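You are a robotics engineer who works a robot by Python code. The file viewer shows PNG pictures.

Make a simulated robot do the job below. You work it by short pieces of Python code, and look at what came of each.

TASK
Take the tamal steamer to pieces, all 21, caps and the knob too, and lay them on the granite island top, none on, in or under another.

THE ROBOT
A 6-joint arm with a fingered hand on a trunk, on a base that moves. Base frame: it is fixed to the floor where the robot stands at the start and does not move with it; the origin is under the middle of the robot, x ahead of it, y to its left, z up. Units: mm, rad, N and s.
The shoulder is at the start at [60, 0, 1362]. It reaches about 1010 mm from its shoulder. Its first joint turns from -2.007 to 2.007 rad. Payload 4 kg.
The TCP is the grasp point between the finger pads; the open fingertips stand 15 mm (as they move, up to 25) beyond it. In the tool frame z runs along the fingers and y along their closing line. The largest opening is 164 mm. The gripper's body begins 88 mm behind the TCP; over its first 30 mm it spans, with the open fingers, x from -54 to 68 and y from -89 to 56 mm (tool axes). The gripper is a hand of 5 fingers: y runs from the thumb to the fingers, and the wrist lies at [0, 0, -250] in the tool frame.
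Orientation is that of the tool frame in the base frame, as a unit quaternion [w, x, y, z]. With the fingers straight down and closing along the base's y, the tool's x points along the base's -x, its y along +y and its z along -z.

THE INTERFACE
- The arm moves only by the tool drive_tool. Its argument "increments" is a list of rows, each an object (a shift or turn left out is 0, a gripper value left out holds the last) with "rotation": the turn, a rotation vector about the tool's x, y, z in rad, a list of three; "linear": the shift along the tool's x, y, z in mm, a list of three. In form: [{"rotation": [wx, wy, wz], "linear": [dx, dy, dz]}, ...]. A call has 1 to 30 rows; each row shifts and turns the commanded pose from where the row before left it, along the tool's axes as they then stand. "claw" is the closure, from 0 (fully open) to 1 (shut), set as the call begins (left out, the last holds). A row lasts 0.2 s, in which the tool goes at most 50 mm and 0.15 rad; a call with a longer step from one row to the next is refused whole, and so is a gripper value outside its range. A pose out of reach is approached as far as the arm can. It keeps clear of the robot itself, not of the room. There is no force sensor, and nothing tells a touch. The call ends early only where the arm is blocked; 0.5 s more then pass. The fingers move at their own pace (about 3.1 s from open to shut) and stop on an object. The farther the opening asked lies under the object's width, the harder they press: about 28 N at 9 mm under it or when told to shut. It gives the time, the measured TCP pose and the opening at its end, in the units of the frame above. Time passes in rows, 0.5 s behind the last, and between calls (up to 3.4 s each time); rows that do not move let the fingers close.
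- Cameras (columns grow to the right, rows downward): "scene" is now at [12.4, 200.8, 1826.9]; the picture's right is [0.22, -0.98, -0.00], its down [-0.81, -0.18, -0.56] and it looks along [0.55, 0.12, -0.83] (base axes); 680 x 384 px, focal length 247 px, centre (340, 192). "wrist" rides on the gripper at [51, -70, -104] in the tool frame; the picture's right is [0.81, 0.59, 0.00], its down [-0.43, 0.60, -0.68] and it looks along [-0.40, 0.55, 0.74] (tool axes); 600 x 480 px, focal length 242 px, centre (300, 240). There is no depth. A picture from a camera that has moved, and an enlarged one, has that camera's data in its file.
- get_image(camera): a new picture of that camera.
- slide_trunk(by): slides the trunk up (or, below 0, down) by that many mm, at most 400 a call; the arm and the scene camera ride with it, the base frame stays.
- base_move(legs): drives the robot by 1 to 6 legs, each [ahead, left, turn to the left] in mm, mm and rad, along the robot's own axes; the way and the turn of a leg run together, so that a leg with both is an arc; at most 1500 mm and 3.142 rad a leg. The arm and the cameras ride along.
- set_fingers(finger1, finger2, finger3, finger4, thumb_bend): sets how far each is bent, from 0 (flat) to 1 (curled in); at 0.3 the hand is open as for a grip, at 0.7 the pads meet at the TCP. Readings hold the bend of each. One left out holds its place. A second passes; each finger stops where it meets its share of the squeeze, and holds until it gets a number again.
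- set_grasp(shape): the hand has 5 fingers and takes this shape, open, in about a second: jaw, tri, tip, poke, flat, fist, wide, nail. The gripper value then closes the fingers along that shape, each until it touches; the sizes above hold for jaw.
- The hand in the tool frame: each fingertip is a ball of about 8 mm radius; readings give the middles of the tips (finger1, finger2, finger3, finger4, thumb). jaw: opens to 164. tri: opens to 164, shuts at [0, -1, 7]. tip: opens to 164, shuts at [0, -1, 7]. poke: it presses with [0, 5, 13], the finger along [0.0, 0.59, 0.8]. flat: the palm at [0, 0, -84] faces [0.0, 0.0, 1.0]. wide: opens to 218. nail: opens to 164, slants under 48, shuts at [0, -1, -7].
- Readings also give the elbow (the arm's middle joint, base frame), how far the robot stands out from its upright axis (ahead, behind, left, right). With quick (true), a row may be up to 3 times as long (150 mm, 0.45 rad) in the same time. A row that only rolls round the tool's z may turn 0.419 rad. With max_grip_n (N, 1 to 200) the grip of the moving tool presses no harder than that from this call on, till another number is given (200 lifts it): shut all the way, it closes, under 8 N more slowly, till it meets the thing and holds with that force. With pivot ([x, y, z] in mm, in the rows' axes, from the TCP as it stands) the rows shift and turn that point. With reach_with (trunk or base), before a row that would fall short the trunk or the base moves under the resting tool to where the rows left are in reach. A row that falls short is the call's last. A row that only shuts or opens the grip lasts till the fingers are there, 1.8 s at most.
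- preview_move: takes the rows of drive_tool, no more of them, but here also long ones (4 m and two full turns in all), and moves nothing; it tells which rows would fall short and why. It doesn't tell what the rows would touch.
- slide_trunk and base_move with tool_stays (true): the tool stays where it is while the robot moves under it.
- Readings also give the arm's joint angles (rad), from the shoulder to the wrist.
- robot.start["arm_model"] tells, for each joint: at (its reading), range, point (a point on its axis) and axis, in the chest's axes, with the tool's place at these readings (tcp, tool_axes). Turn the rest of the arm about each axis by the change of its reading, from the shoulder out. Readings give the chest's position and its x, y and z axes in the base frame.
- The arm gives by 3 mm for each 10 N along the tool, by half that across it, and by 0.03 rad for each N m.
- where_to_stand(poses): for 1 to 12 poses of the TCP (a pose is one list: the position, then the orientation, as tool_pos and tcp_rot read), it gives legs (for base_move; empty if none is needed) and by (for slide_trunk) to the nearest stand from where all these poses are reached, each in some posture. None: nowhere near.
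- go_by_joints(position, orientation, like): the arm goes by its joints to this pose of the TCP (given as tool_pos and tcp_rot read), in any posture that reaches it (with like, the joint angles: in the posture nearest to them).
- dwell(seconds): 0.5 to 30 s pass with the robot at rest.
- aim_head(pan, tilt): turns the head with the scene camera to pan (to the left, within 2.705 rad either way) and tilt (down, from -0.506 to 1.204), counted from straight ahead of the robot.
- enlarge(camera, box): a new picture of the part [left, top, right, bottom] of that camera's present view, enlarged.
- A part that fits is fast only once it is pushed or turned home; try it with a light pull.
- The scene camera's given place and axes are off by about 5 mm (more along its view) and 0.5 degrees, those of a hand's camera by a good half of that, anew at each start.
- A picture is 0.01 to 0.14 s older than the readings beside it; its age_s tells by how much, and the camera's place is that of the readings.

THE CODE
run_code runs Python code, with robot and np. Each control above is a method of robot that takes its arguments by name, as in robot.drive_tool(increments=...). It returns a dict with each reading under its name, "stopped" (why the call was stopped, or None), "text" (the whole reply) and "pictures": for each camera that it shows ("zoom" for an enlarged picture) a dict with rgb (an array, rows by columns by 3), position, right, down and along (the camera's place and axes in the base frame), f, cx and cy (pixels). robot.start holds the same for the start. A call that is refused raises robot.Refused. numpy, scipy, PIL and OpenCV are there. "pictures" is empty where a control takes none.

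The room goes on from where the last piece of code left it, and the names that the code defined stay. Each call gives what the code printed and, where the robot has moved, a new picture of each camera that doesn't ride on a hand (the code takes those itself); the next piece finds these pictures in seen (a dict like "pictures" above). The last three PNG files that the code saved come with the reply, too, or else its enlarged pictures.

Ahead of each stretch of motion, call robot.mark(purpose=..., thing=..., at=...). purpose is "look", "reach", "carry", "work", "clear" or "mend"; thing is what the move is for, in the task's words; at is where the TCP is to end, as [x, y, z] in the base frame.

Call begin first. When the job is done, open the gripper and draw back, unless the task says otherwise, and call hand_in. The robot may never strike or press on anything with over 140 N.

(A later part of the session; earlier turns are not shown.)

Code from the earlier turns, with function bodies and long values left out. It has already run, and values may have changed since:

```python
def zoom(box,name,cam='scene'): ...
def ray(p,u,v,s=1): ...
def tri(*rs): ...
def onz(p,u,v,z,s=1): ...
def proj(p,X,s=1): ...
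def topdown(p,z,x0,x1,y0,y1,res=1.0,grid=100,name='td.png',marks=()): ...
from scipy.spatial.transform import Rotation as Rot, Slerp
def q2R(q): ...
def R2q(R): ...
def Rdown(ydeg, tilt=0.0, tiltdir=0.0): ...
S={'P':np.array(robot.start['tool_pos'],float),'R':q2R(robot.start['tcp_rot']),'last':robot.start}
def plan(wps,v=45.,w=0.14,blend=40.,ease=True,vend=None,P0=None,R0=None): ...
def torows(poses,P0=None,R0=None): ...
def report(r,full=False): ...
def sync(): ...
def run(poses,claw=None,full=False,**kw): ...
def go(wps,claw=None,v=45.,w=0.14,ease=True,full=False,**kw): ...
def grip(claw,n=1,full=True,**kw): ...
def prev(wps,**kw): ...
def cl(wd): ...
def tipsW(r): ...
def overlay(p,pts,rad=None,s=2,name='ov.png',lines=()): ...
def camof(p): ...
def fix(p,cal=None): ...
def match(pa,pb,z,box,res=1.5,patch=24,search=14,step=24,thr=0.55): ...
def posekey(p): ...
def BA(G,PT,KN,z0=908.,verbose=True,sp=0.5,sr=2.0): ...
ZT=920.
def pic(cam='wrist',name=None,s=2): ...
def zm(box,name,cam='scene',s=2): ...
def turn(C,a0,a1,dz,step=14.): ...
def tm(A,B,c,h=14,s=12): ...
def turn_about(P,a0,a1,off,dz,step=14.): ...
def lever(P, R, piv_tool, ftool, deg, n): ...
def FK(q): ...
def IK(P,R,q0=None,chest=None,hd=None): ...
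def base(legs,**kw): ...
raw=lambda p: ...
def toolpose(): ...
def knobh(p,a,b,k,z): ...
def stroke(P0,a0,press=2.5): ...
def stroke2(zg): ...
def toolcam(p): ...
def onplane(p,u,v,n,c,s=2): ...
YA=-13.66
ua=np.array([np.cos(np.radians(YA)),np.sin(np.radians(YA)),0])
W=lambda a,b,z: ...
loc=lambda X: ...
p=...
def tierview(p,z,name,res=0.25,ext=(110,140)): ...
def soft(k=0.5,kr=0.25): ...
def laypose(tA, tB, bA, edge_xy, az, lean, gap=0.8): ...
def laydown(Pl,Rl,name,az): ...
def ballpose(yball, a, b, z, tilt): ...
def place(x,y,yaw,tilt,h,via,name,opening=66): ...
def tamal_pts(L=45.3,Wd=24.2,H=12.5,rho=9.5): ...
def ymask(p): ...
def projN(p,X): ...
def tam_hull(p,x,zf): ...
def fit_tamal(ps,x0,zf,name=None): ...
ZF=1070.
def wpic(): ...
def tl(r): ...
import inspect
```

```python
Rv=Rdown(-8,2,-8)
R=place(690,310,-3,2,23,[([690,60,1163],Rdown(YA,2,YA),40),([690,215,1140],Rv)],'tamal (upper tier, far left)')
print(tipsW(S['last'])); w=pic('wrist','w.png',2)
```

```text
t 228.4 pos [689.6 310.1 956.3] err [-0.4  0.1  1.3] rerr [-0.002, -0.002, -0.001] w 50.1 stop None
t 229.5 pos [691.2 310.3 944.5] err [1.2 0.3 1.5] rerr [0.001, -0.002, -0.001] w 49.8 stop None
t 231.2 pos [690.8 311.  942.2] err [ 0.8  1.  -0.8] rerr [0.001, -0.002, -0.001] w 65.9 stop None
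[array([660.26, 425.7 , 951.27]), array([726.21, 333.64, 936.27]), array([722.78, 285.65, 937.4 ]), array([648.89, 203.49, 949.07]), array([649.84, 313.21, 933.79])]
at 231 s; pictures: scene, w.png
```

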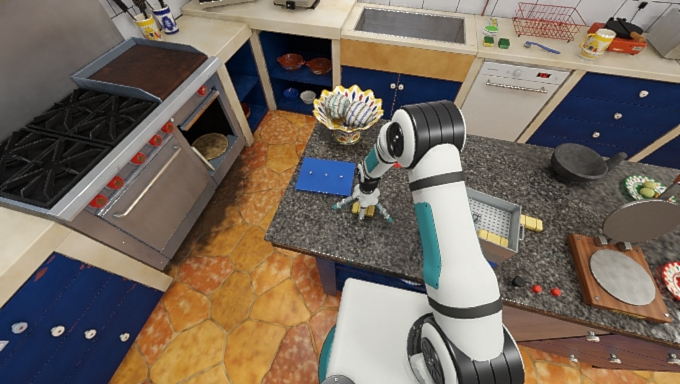

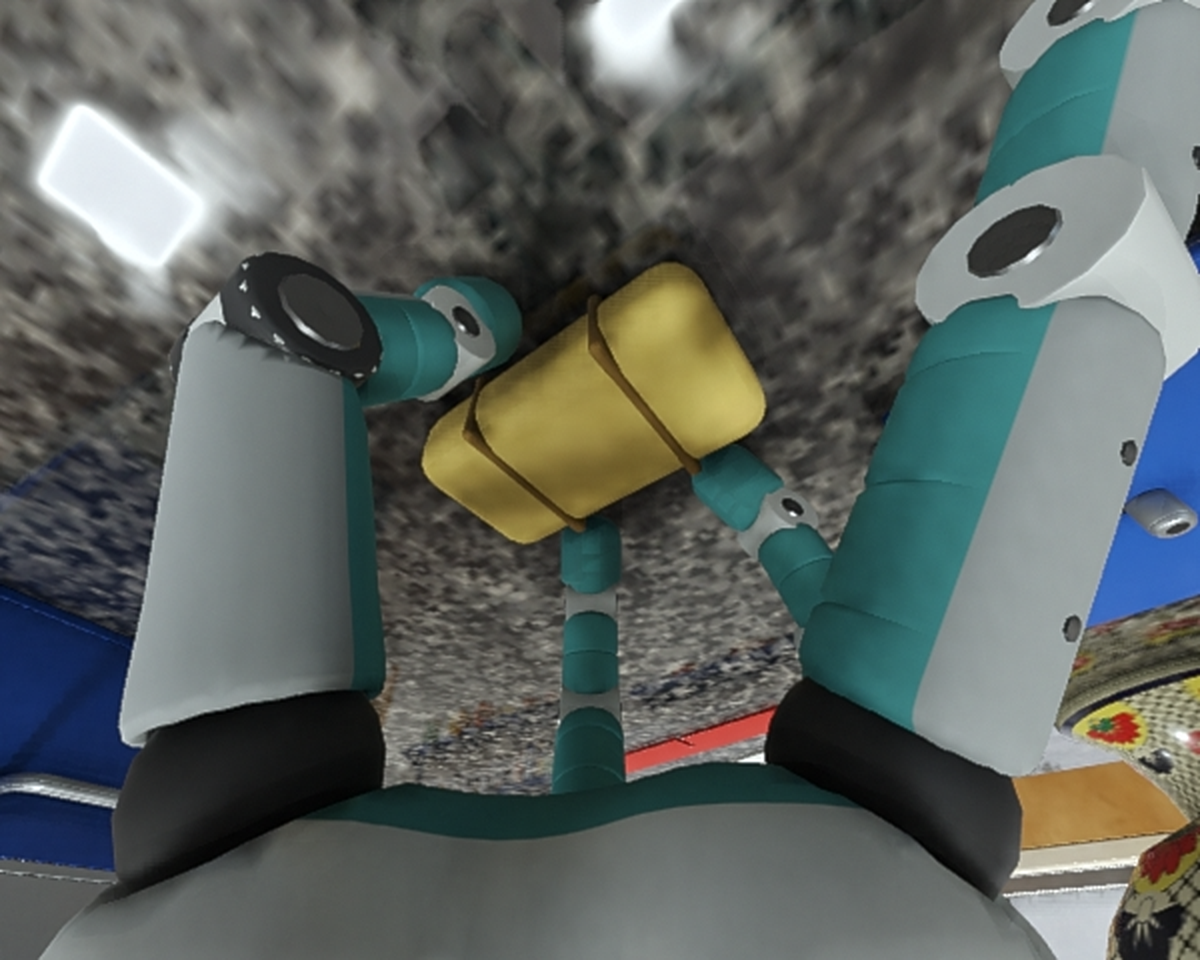

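```python
P1,R1=ballpose(-63,-74,62,ZF+43,-8)
print(P1, loc(P1))
soft()
go([([690,310,985],R,25)],ease=True) if False else None
# straight lift, then the flight; the claw opens only once the tips are over the tamal
lift=plan([([690,310,982],R,22)],ease=False)
run(lift)
robot.mark(purpose='reach',thing='tamal (upper tier, near left)',at=ballpose(-63,-75.5,62,ZF+30,-8)[0].tolist())
r=go([([680,235,1140],Rdown(-8,-2,-8)),(P1+[0,60,62],R1),(P1+[0,0,45],R1),(P1,R1,18)],claw=cl(110),full=True)
print(tl(r)); w=pic('wrist','w.png',2); tierview(w,ZF+24,'tv.png')
```

```text
[ 646.71   -7.62 1110.47] [ -10.74   62.   1110.47]
t 232.1 pos [691.  309.3 981.4] err [ 1.  -0.7 -0.6] rerr [0.001, -0.002, -0.001] w 65.9 stop None
t 235.3 pos [ 647.3   -7.9 1110.1] err [ 0.59 -0.28 -0.37] rerr [0.001, -0.002, -0.002] w 109.6 stop None
 q [0.248, 0.499, 0.0, 1.977, 0.002, 0.803, -0.009] tips [[112.9, -36.3, -10.3], [35.8, 49.7, 7.1], [-37.8, 50.7, 7.8], [-109.6, -35.8, -8.0], [0.5, -62.5, 6.6]] bend [0.0, 0.44, 0.43, 0.02, 0.43] base [148.1, 99.8, -0.001] trunk [-890.0, 100.0]
[[38.2, 97.6, 1096.3], [39.0, 24.0, 1095.3], [-72.9, 62.5, 1112.2]]
at 235 s; pictures: scene, w.png, tv.png
```

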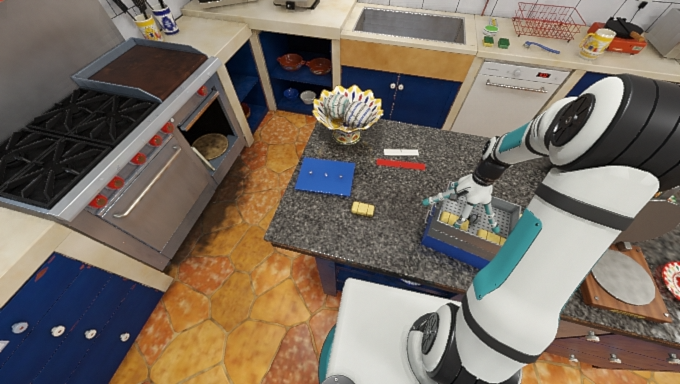

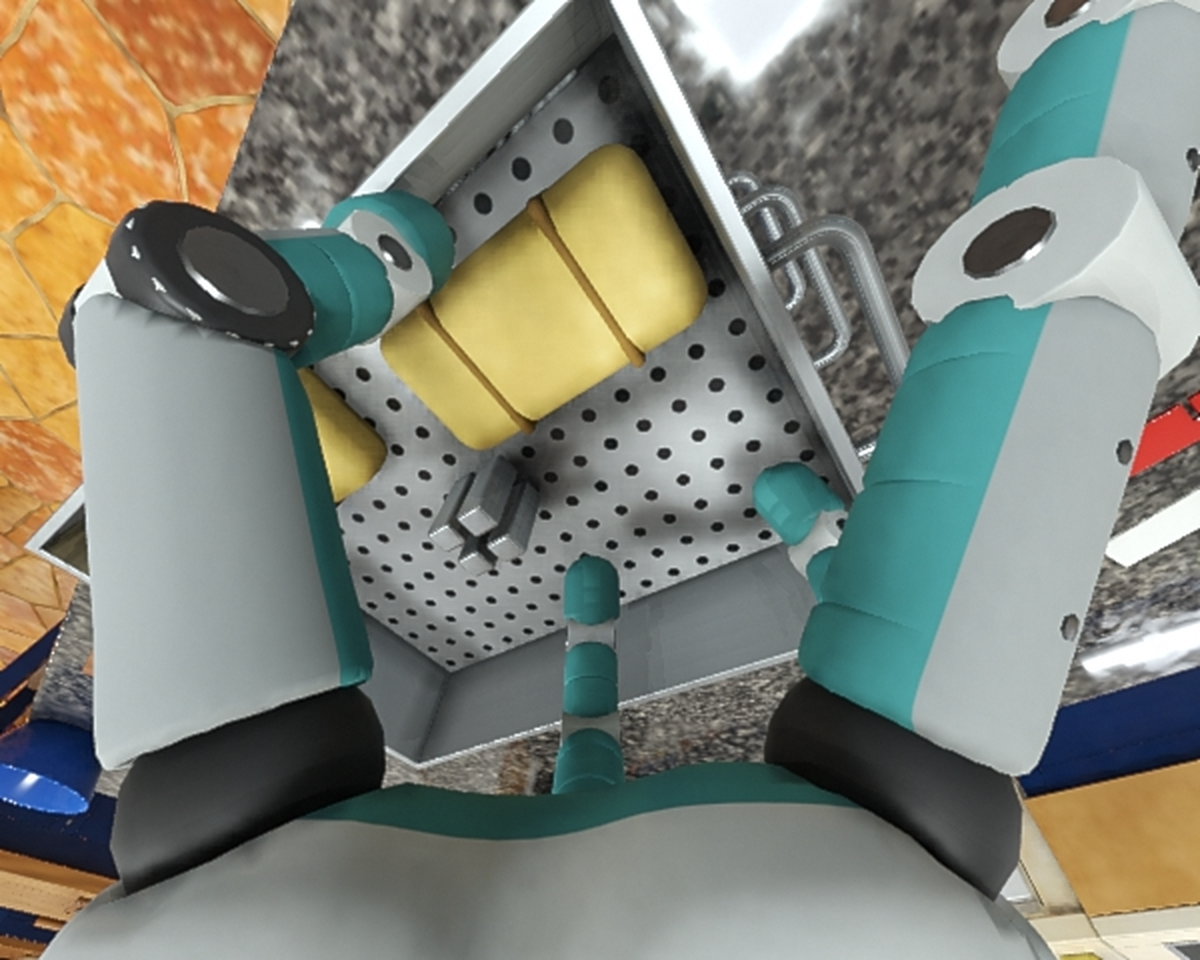

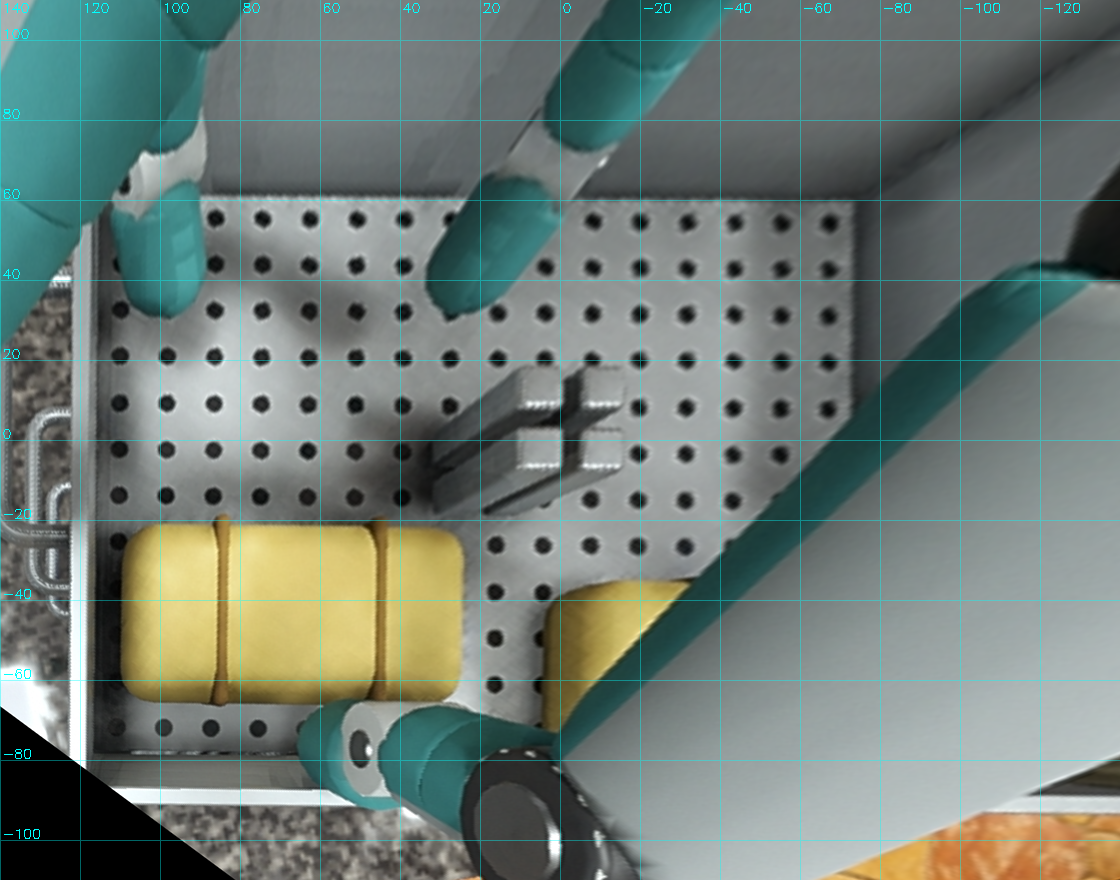

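```python
x,n=fit_tamal([w],[-43,63,0],ZF); print(x,n)
robot.mark(purpose='work',thing='tamal (upper tier, near left)',at=W(-19,63,ZF+24).tolist())
r=run([ballpose(-63,a,63,ZF+z,-8) for a,z in [(-76,38),(-76.5,32),(-76,28.5)]]); print(tl(r))
if abs(r['tool_pos'][2]-S['P'][2])<2.5:
    P0=loc(S['P'])
    rows=[(W(P0[0]+(-19-P0[0])*s,63,P0[2]+(ZF+24-P0[2])*u),Rdown(YA,-8+5*t,YA)) for s,u,t in [(0.1,.3,.15),(.3,.7,.4),(.6,1,.7),(.85,1,.9),(1,1,1)]]
    r=run(rows,claw=cl(64),full=True); print(tl(r))
w=pic('wrist','w.png',2); tierview(w,ZF+24,'tv.png')
```

```text
[-42.14  64.26  -0.41] 172
t 236.7 pos [ 646.2   -6.2 1096.4] err [ 1.2  -0.03  0.43] rerr [0.001, -0.002, -0.002] w 109.7 stop None
[[36.7, 99.0, 1082.6], [37.5, 25.4, 1081.6], [-74.4, 63.9, 1098.5]]
t 238.2 pos [ 640.1   -5.7 1093.6] err [ 1.18 -1.01 -0.4 ] rerr [-0.006, 0.003, -0.001] w 66.2 stop None
 q [0.241, 0.471, 0.0, 2.079, -0.007, 0.644, 0.005] tips [[103.9, -34.0, -3.7], [20.2, 26.8, 5.4], [-20.5, 28.5, 4.3], [-104.2, -34.9, -4.4], [0.0, -38.3, 4.5]] bend [0.14, 0.58, 0.58, 0.12, 0.53] base [148.1, 99.8, -0.001] trunk [-890.0, 100.0]
[[8.9, 82.4, 1086.6], [10.6, 41.7, 1087.9], [-56.1, 62.3, 1091.2]]
at 238 s; pictures: scene, w.png, tv.png
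```

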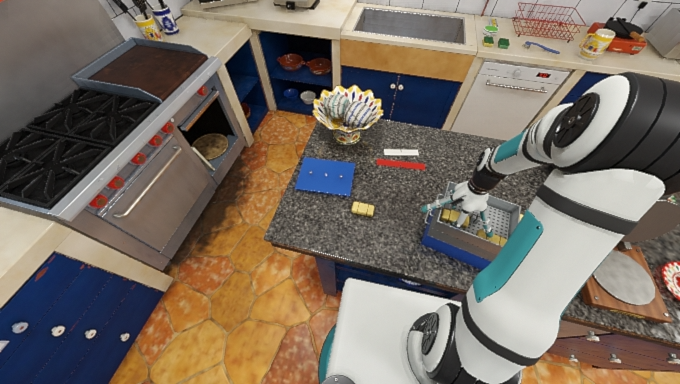

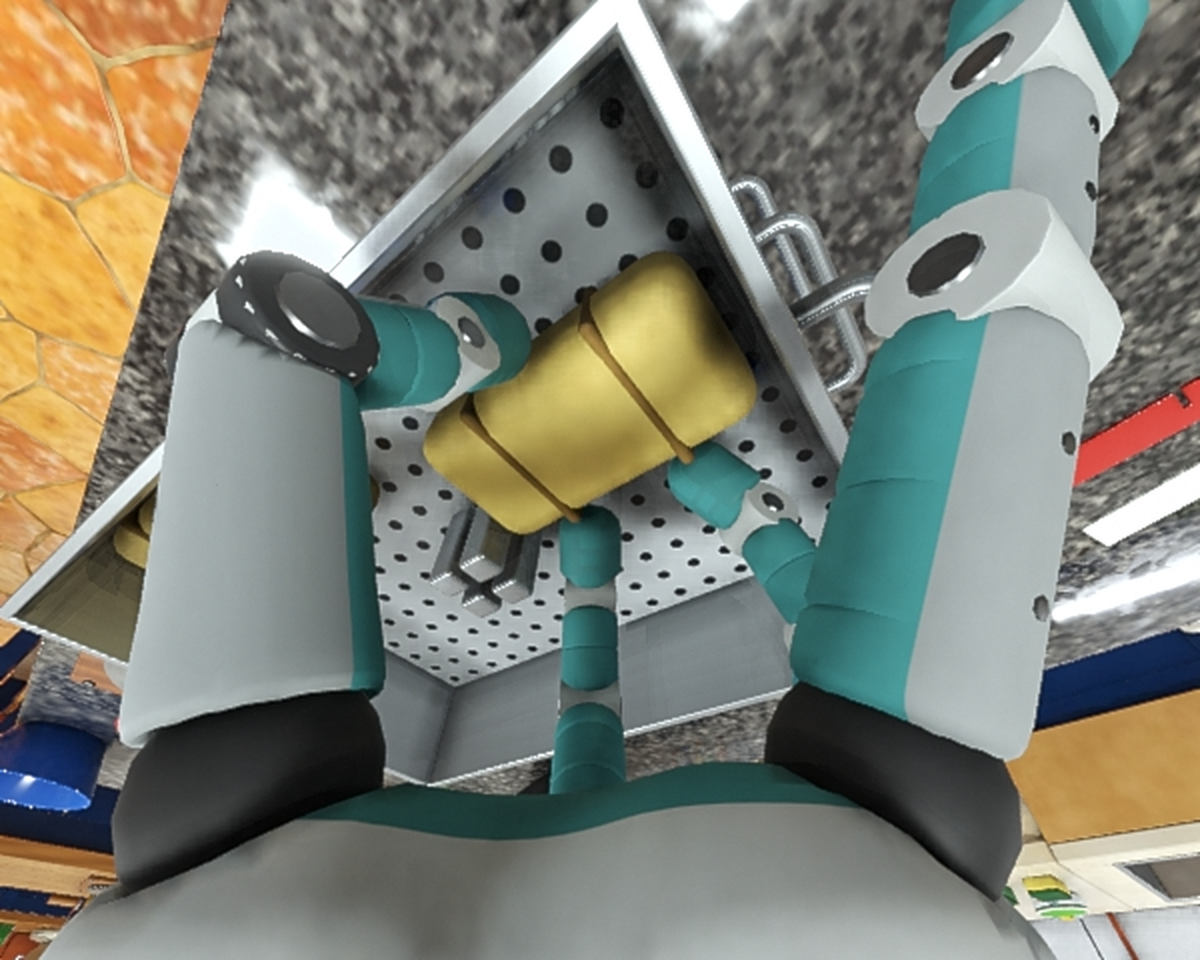

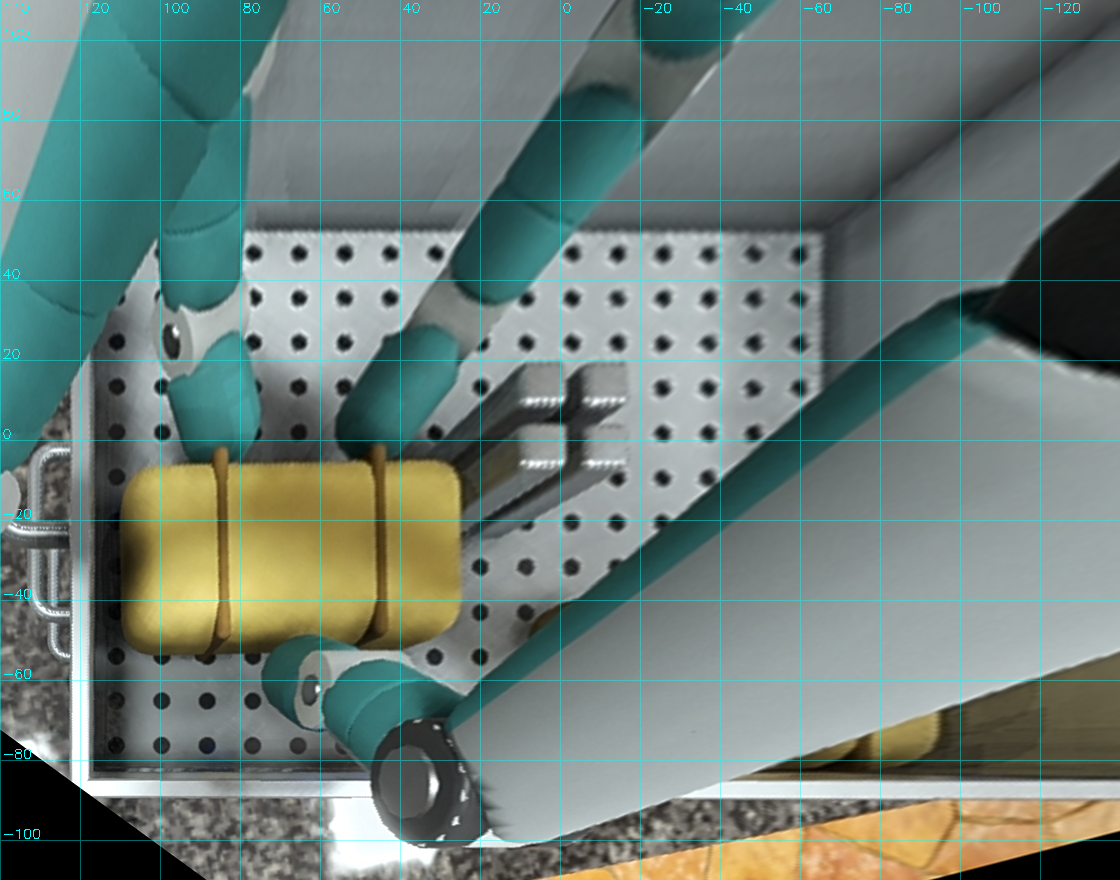

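```python
r=robot.set_fingers(finger1=0.0,finger4=0.0,finger2=0.68,finger3=0.68,thumb_bend=0.68); report(r,True); print(tl(r))
hg=r['tool_pos'][2]-ZF; print('h',hg)
robot.mark(purpose='carry',thing='tamal (upper tier, near left)',at=[652,195,ZT+hg])
soft()
r=go([(S['P']+3*ua+[0,0,20],None,14),(S['P']+3*ua+[0,0,60],None,25)],full=True)
w=pic('wrist','w.png',2); tierview(w,ZF+24,'tv.png')
```

```text
t 239.5 pos [ 640.6   -5.5 1094. ] err [ 1.68 -0.81  0.  ] rerr [-0.002, 0.001, -0.003] w 97.8 stop None
 q [0.243, 0.471, 0.0, 2.079, 0.0, 0.644, -0.002] tips [[112.0, -35.9, -10.1], [17.6, 24.9, 8.2], [-18.4, 26.4, 5.7], [-109.6, -35.9, -7.6], [-0.3, -35.3, 10.0]] bend [0.05, 0.58, 0.59, 0.07, 0.6] base [148.1, 99.8, -0.001] trunk [-890.0, 100.0]
[[7.3, 80.1, 1084.5], [8.8, 44.1, 1087.0], [-52.9, 62.4, 1085.9]]
h 24.0
t 240.8 pos [ 642.4   -5.1 1153.6] err [-0.27  0.71 -0.4 ] rerr [-0.001, 0.0, 0.001] w 97.9 stop None
 q [0.244, 0.349, 0.0, 2.065, -0.002, 0.78, -0.002] tips [[112.0, -35.9, -10.1], [19.3, 24.7, 9.4], [-18.2, 25.8, 4.3], [-108.7, -35.0, -7.3], [-0.3, -35.3, 10.0]] bend [0.05, 0.58, 0.59, 0.08, 0.6] base [148.1, 99.8, -0.001] trunk [-890.0, 100.0]
at 241 s; pictures: scene, w.png, tv.png
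```

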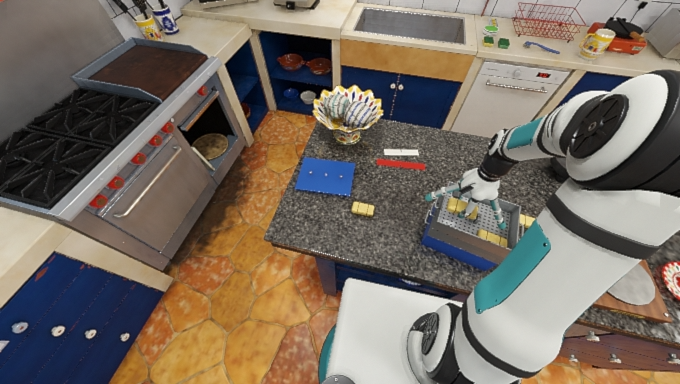

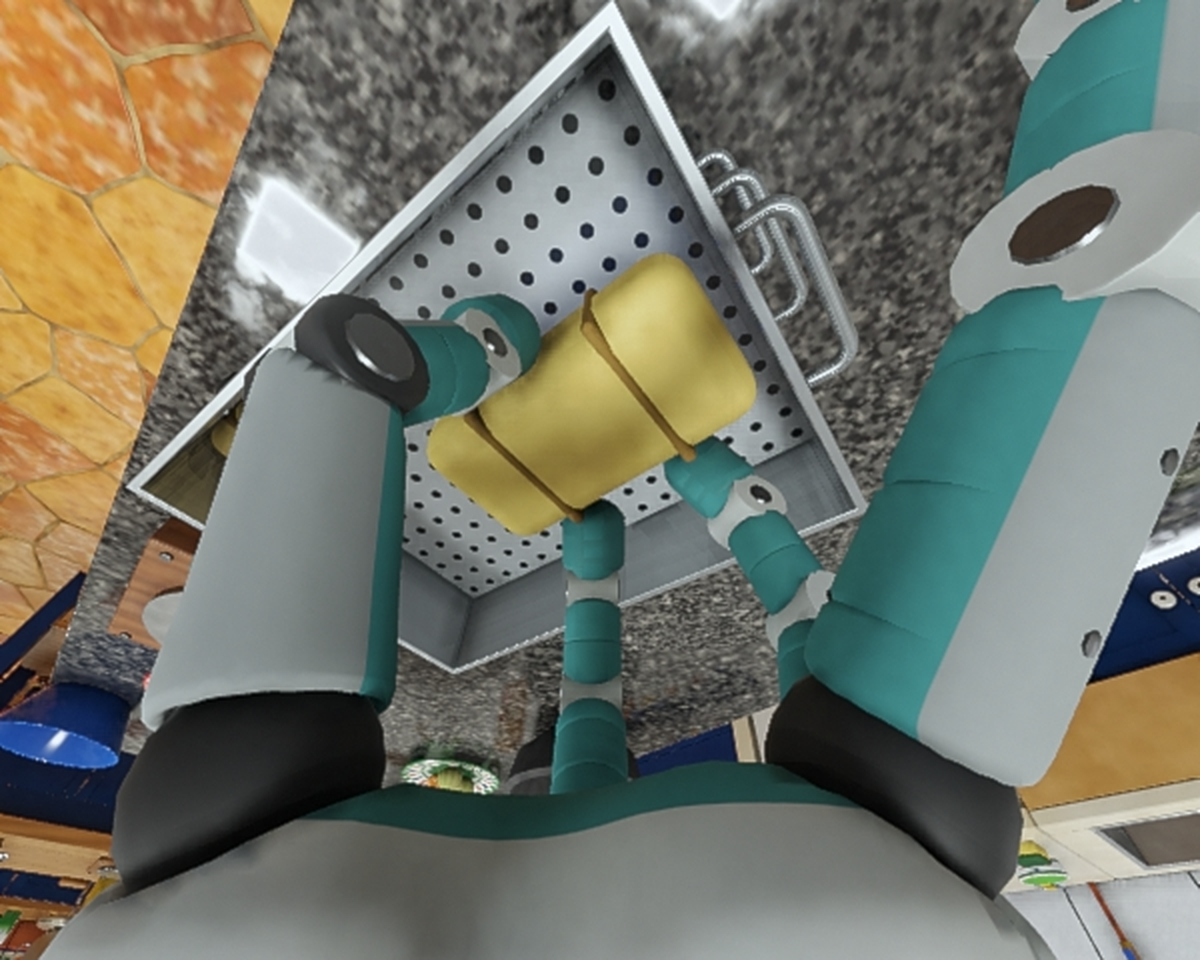

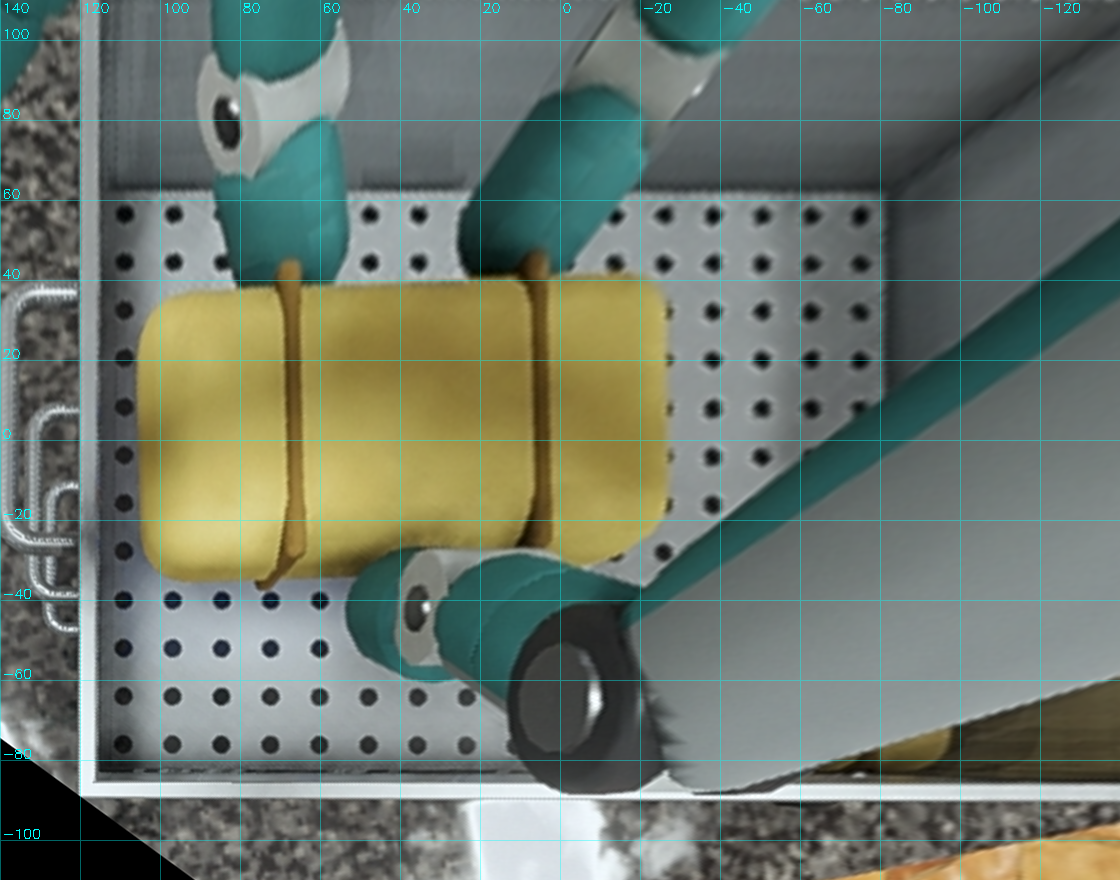

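```python
R=place(652,200,-3,-3,23.6,[([648,90,1164],Rdown(-10,-3,-10),40),([651,207,1160],Rdown(-3,-3,-3)),([652,203,1070],None)],'tamal (upper tier, near left)')
print(tipsW(S['last']), S['last']['bend']); w=pic('wrist','w.png',2)
def bp(tip,a,b,z,tilt=0,roll=0,yaw=0):
    # pose that puts the tool point tip at tier coordinates; tilt>0: fingers lean to +a, roll>0: lean to -b
    R=Rot.from_rotvec(-ua*np.radians(roll)).as_matrix()@Rdown(YA+yaw,tilt,YA+yaw)
    return W(a,b,z)-R@np.array(tip,float),R
TIPS110=np.array([[112.9,-36.3,-10.3],[36.5,50,7.3],[-37.5,50.5,7.5],[-110,-35.8,-8],[0,-62.5,6.6]])
for a,b in [(-57,-5),(-45,-16.5),(-27,-16)]:
    P,Rr=bp(TIPS110[4],a,b,ZF+19,8,12); print([ (loc(P+Rr@t)-[0,0,ZF]).round().tolist() for t in TIPS110])
```

```text
t 243.8 pos [652.  199.3 953.9] err [ 0.  -0.7 -1.7] rerr [-0.001, 0.004, -0.003] w 97.9 stop None
t 244.8 pos [652.7 201.2 946.6] err [0.7 1.2 3. ] rerr [-0.001, 0.004, -0.003] w 97.9 stop None
t 246.5 pos [651.1 200.5 944.5] err [-0.9  0.5  0.9] rerr [0.002, 0.004, -0.001] w 67.6 stop None
[array([621.49, 314.84, 957.89]), array([686.62, 223.04, 935.68]), array([684.15, 172.49, 936.6 ]), array([609.12,  90.68, 957.41]), array([609.38, 202.15, 939.45])] [0.0, 0.54, 0.53, 0.0, 0.54]
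[[-33.0, 110.0, 15.0], [55.0, 34.0, 26.0], [55.0, -39.0, 41.0], [-33.0, -109.0, 60.0], [-57.0, -5.0, 19.0]]
[[-21.0, 98.0, 15.0], [67.0, 22.0, 26.0], [67.0, -50.0, 41.0], [-21.0, -120.0, 60.0], [-45.0, -16.0, 19.0]]
[[-3.0, 99.0, 15.0], [85.0, 23.0, 26.0], [85.0, -50.0, 41.0], [-3.0, -120.0, 60.0], [-27.0, -16.0, 19.0]]
at 247 s; pictures: scene, w.png
```

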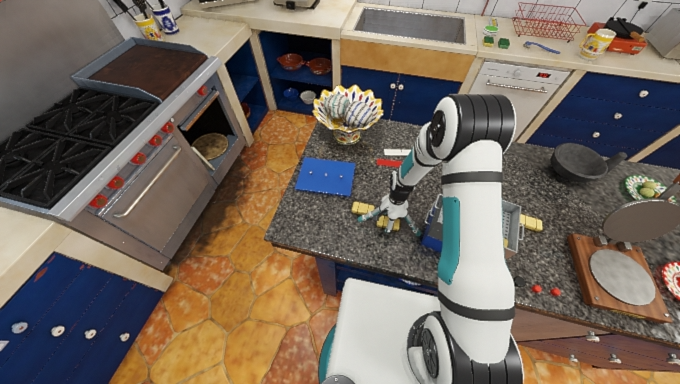

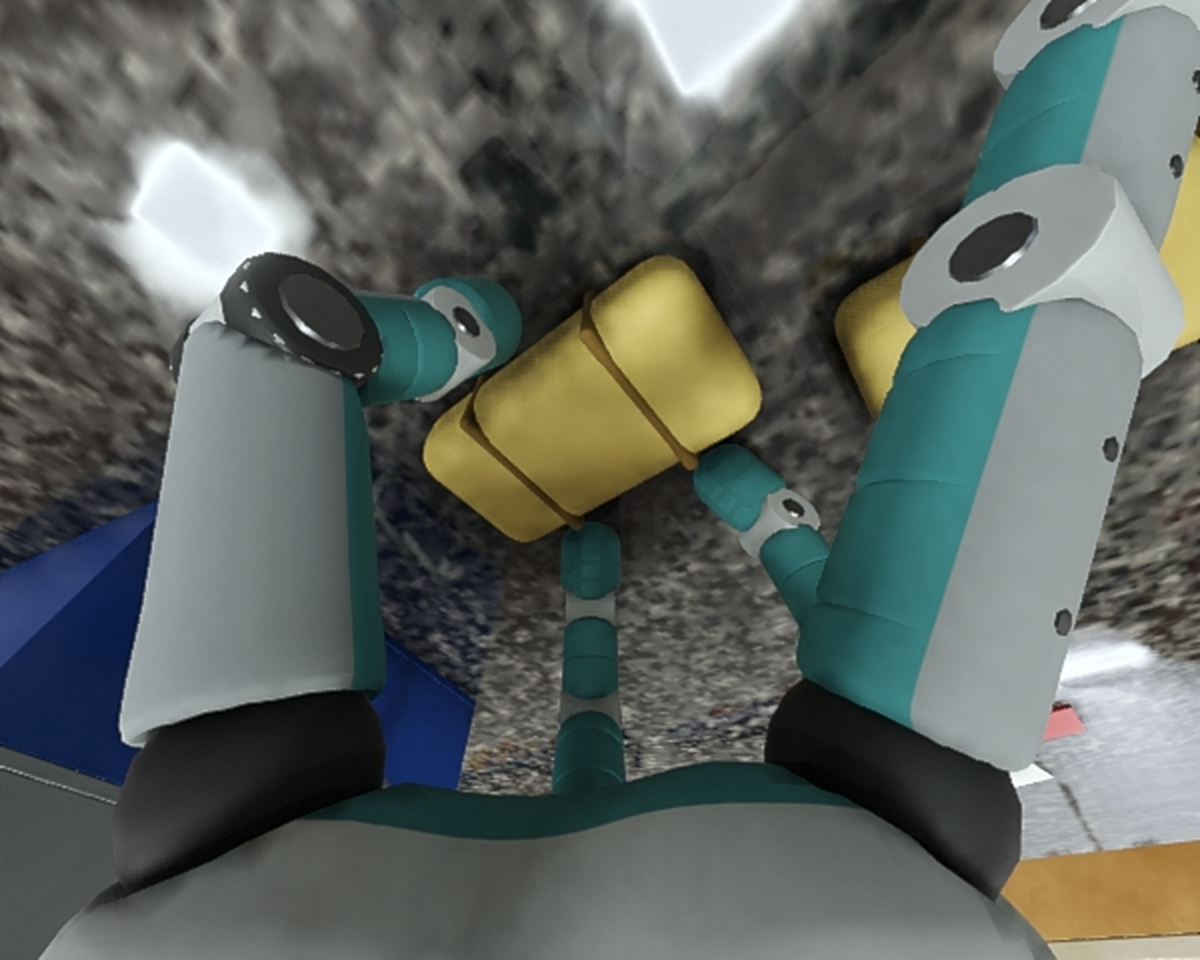

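```python
F3=TIPS110[2]
for a,b in [(-61,-4),(-51,-16.5),(-33,-16)]:
    P,Rr=bp(F3,a,b,ZF+18,-20,2); print([ (loc(P+Rr@t)-[0,0,ZF]).round().tolist() for t in TIPS110], IK(P,Rr) if a==-61 else '')
P1,R1=bp(F3,-61,-2,ZF+20,-20,2)
soft(); run(plan([([652,202,984],R,22)],ease=False))
robot.mark(purpose='reach',thing='tamal (upper tier, near right)',at=P1.tolist())
r=go([([650,208,1130],Rdown(-5,-8,-5)),([630,150,1178],Rdown(-9,-14,-9)),(P1+[0,25,66],R1),(P1+[0,0,45],R1),(P1+[0,0,12],R1,18)],claw=cl(110),full=True)
print(tl(r)); w=pic('wrist','w.png',2); tierview(w,ZF+20,'tv.png')
x,n=fit_tamal([w],[-57.5,-62,0],ZF,'fit.png'); print(x,n)
```

```text
[[-136.0, 148.0, 59.0], [-61.0, 70.0, 16.0], [-61.0, -4.0, 18.0], [-137.0, -75.0, 65.0], [-167.0, 35.0, 56.0]] (array([ 0.29,  0.44,  0.  ,  2.12, -0.06,  0.92, -0.  ]), 0.0)
[[-126.0, 135.0, 59.0], [-51.0, 57.0, 16.0], [-51.0, -17.0, 18.0], [-127.0, -87.0, 65.0], [-157.0, 22.0, 56.0]] 
[[-108.0, 136.0, 59.0], [-33.0, 58.0, 16.0], [-33.0, -16.0, 18.0], [-109.0, -87.0, 65.0], [-139.0, 23.0, 56.0]] 
t 247.6 pos [651.8 201.5 984.4] err [-0.2 -0.5  0.4] rerr [0.003, -0.0, -0.003] w 66.1 stop None
t 250.6 pos [ 548.1  -10.5 1124. ] err [-0.08 -0.41 -1.  ] rerr [0.001, 0.0, 0.004] w 110.4 stop None
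 q [0.288, 0.41, 0.0, 2.126, -0.059, 0.955, -0.003] tips [[112.6, -36.4, -11.2], [36.4, 50.4, 7.6], [-36.3, 51.1, 5.9], [-111.9, -36.7, -11.0], [-0.6, -63.2, 7.1]] bend [0.0, 0.43, 0.43, 0.0, 0.43] base [148.1, 99.8, -0.001] trunk [-890.0, 100.0]
[[-61.3, 71.6, 1098.4], [-59.7, -1.0, 1102.2], [-167.7, 35.6, 1139.0]]
[-59.68 -58.89  -0.34] 40
at 251 s; pictures: scene, w.png, tv.png, fit.png
```

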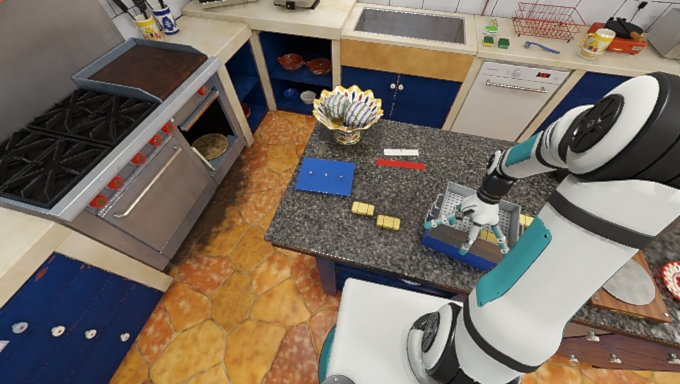

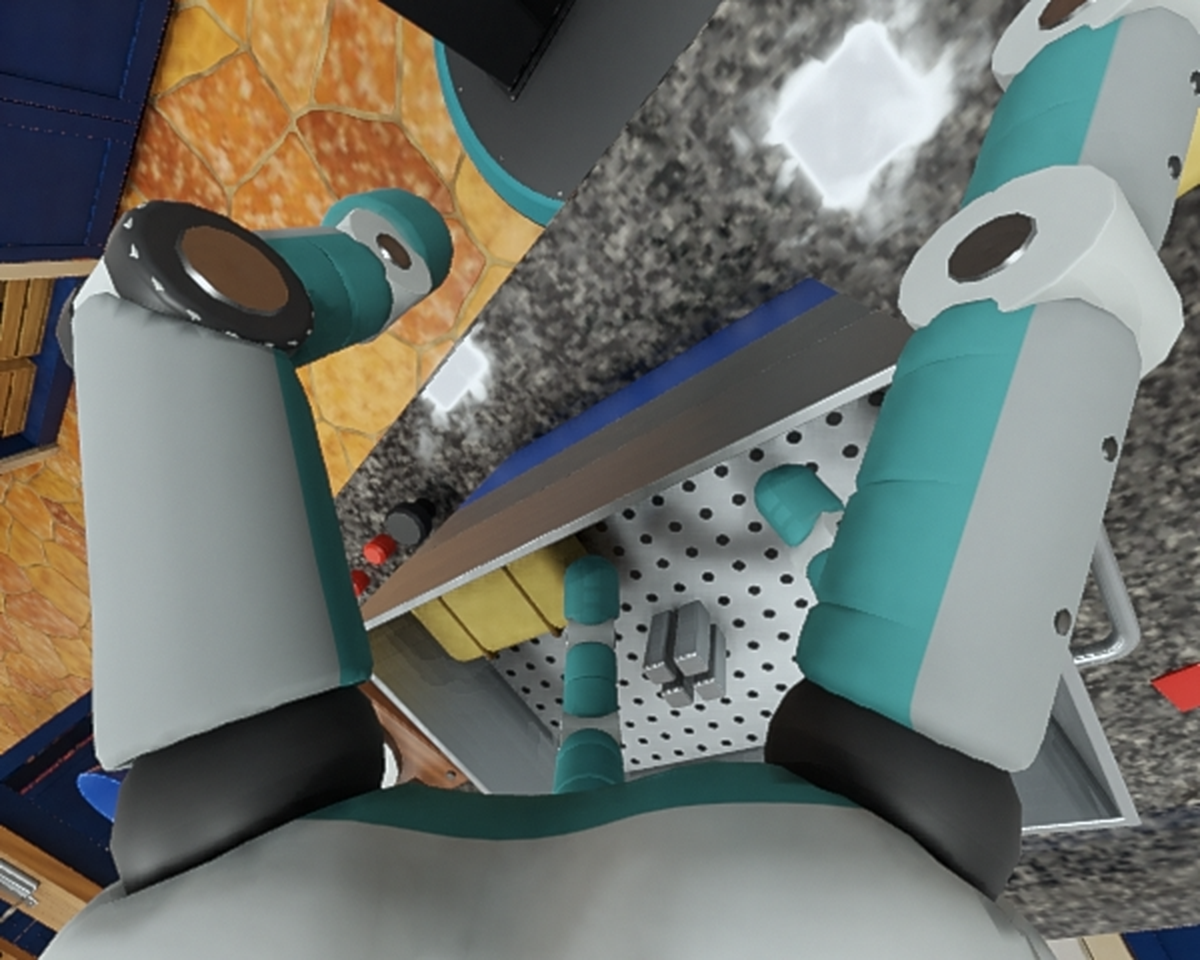

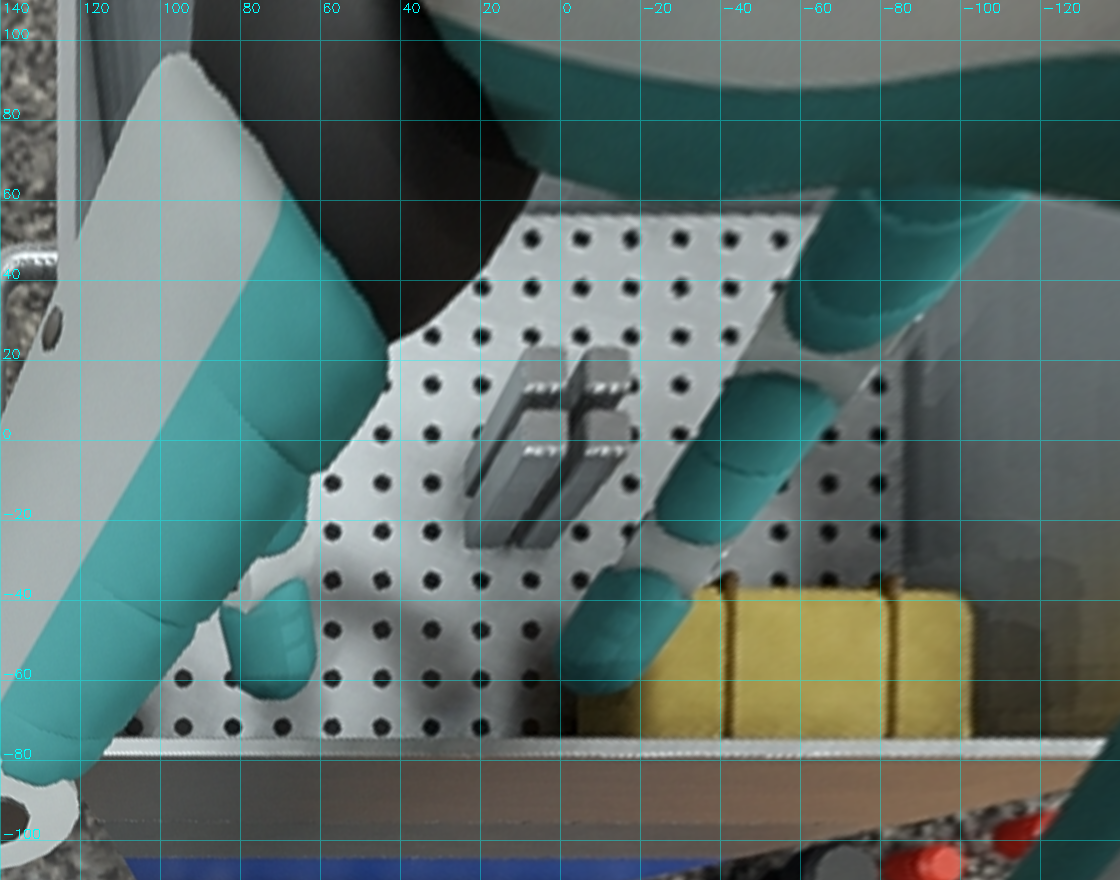

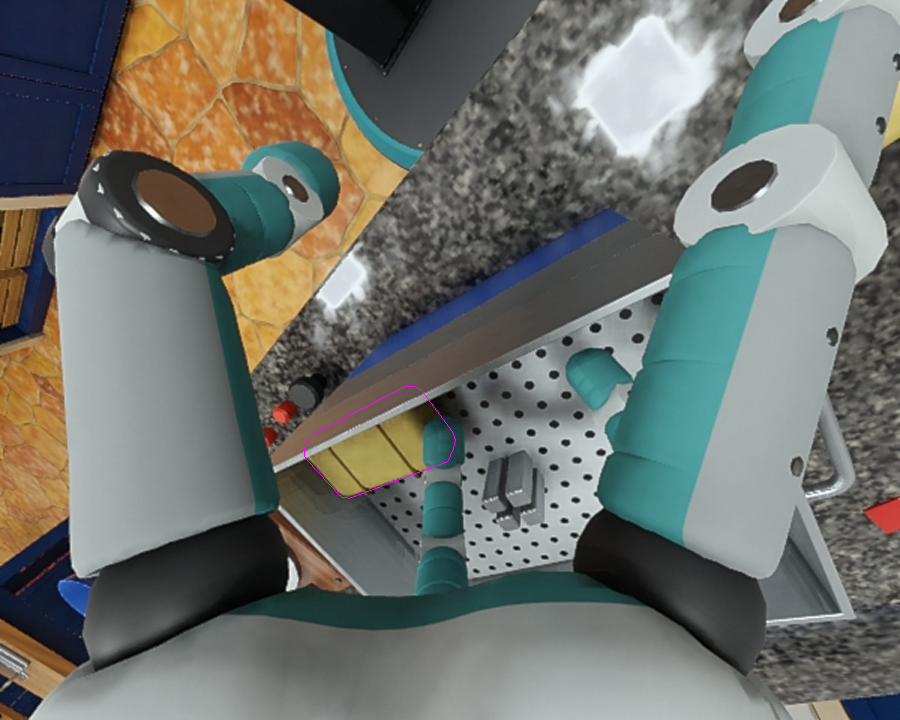

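```python
F3=np.array([-36.5,51,6.3])
path=[(-62,-1.5,25),(-62,-2,19),(-61,-4.5,18),(-57,-8,18),(-52,-12,18),(-47,-15.5,18),(-42,-15.8,18),(-37,-15.5,18),(-33,-15,18)]
rows=[bp(F3,a,b,ZF+z,-20,2) for a,b,z in path]
robot.mark(purpose='work',thing='tamal (upper tier, near right)',at=rows[-1][0].tolist())
r=run(rows,full=True); print(tl(r)); w=pic('wrist','w.png',2); tierview(w,ZF+24,'tv.png')
```

```text
t 252.6 pos [ 571.   -29.7 1112. ] err [-0.22  0.44  1.92] rerr [0.001, 0.0, 0.004] w 110.9 stop None
 q [0.312, 0.494, 0.0, 2.033, -0.07, 0.962, -0.023] tips [[112.6, -36.4, -11.2], [36.4, 50.4, 7.6], [-36.7, 50.7, 6.7], [-111.9, -36.7, -11.0], [-0.6, -63.2, 7.1]] bend [0.0, 0.43, 0.43, 0.0, 0.43] base [148.1, 99.8, -0.001] trunk [-890.0, 100.0]
[[-34.5, 58.4, 1086.4], [-33.6, -14.6, 1089.6], [-140.9, 22.3, 1127.0]]
at 253 s; pictures: scene, w.png, tv.png
```

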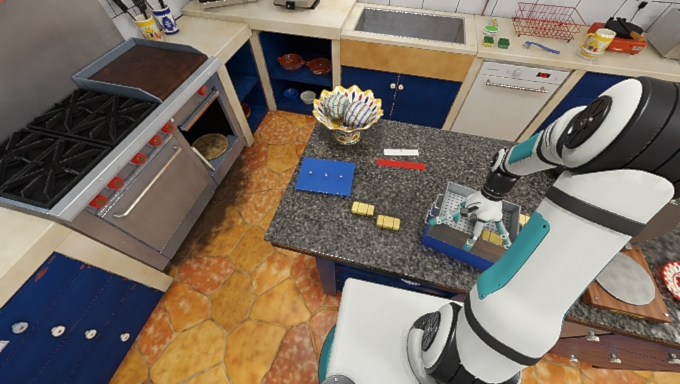

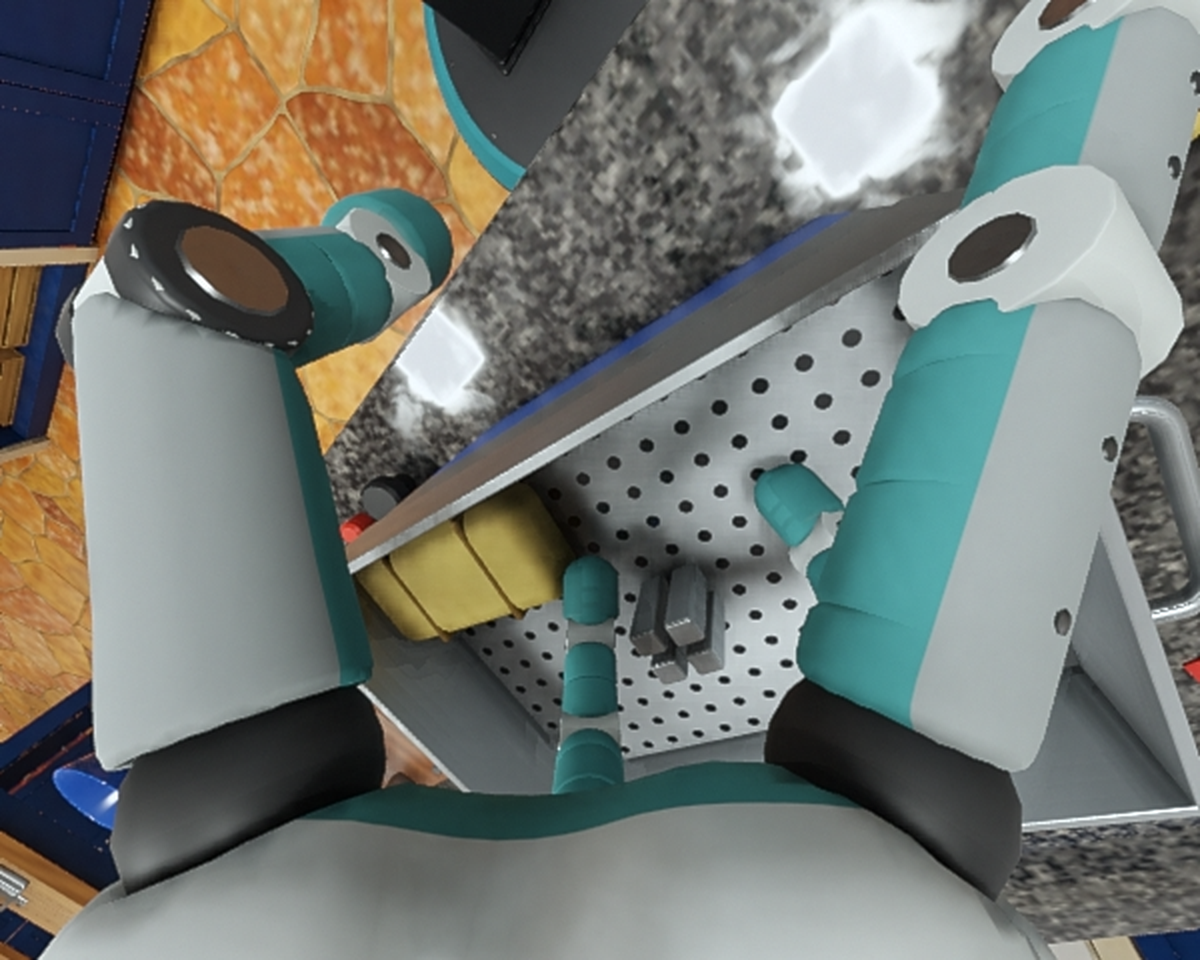

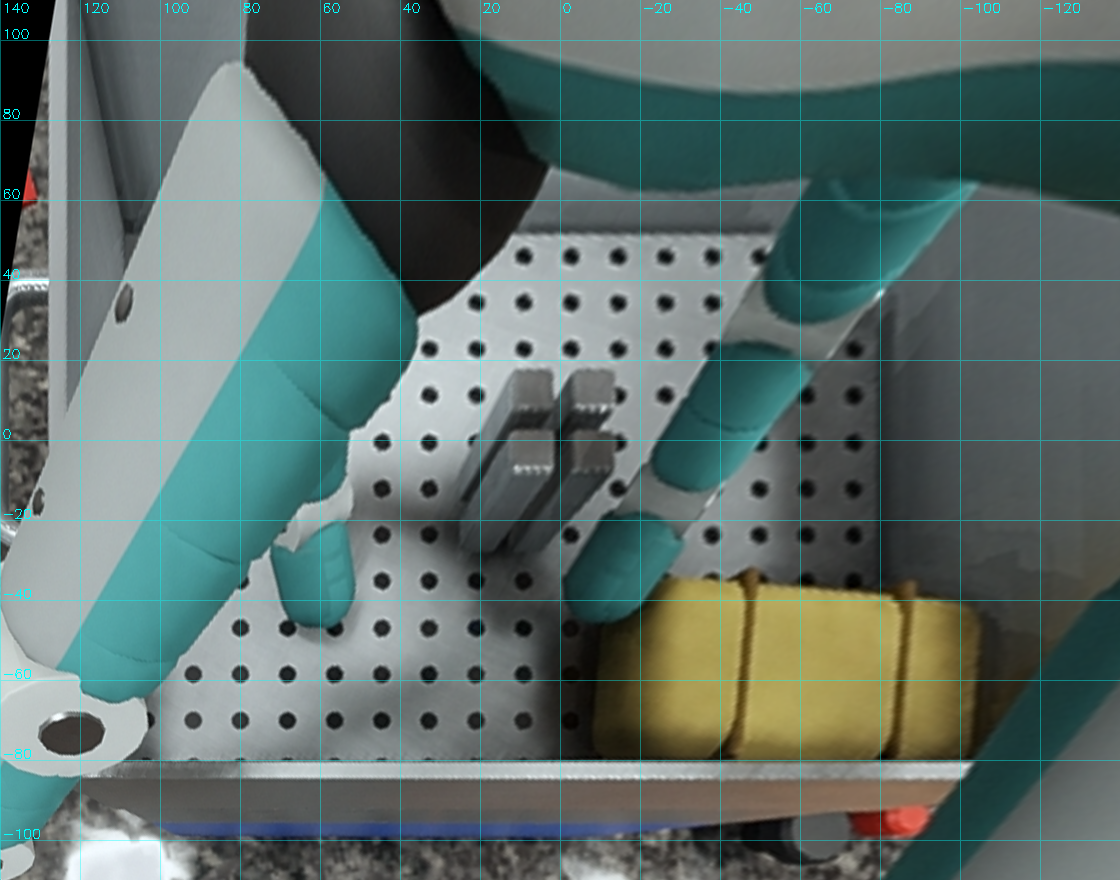

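```python
print(loc(w['position']))
tierview(w,ZF,'tv0.png'); tierview(w,ZF+47,'tv1.png')
x,n=fit_tamal([w],[-57,-65,-4.5],ZF,'fit.png'); print(x,n)
```

```text
[-108.02   77.58 1225.16]
[-53.96 -64.43   2.55] 46
at 253 s; pictures: tv0.png, tv1.png, fit.png
```

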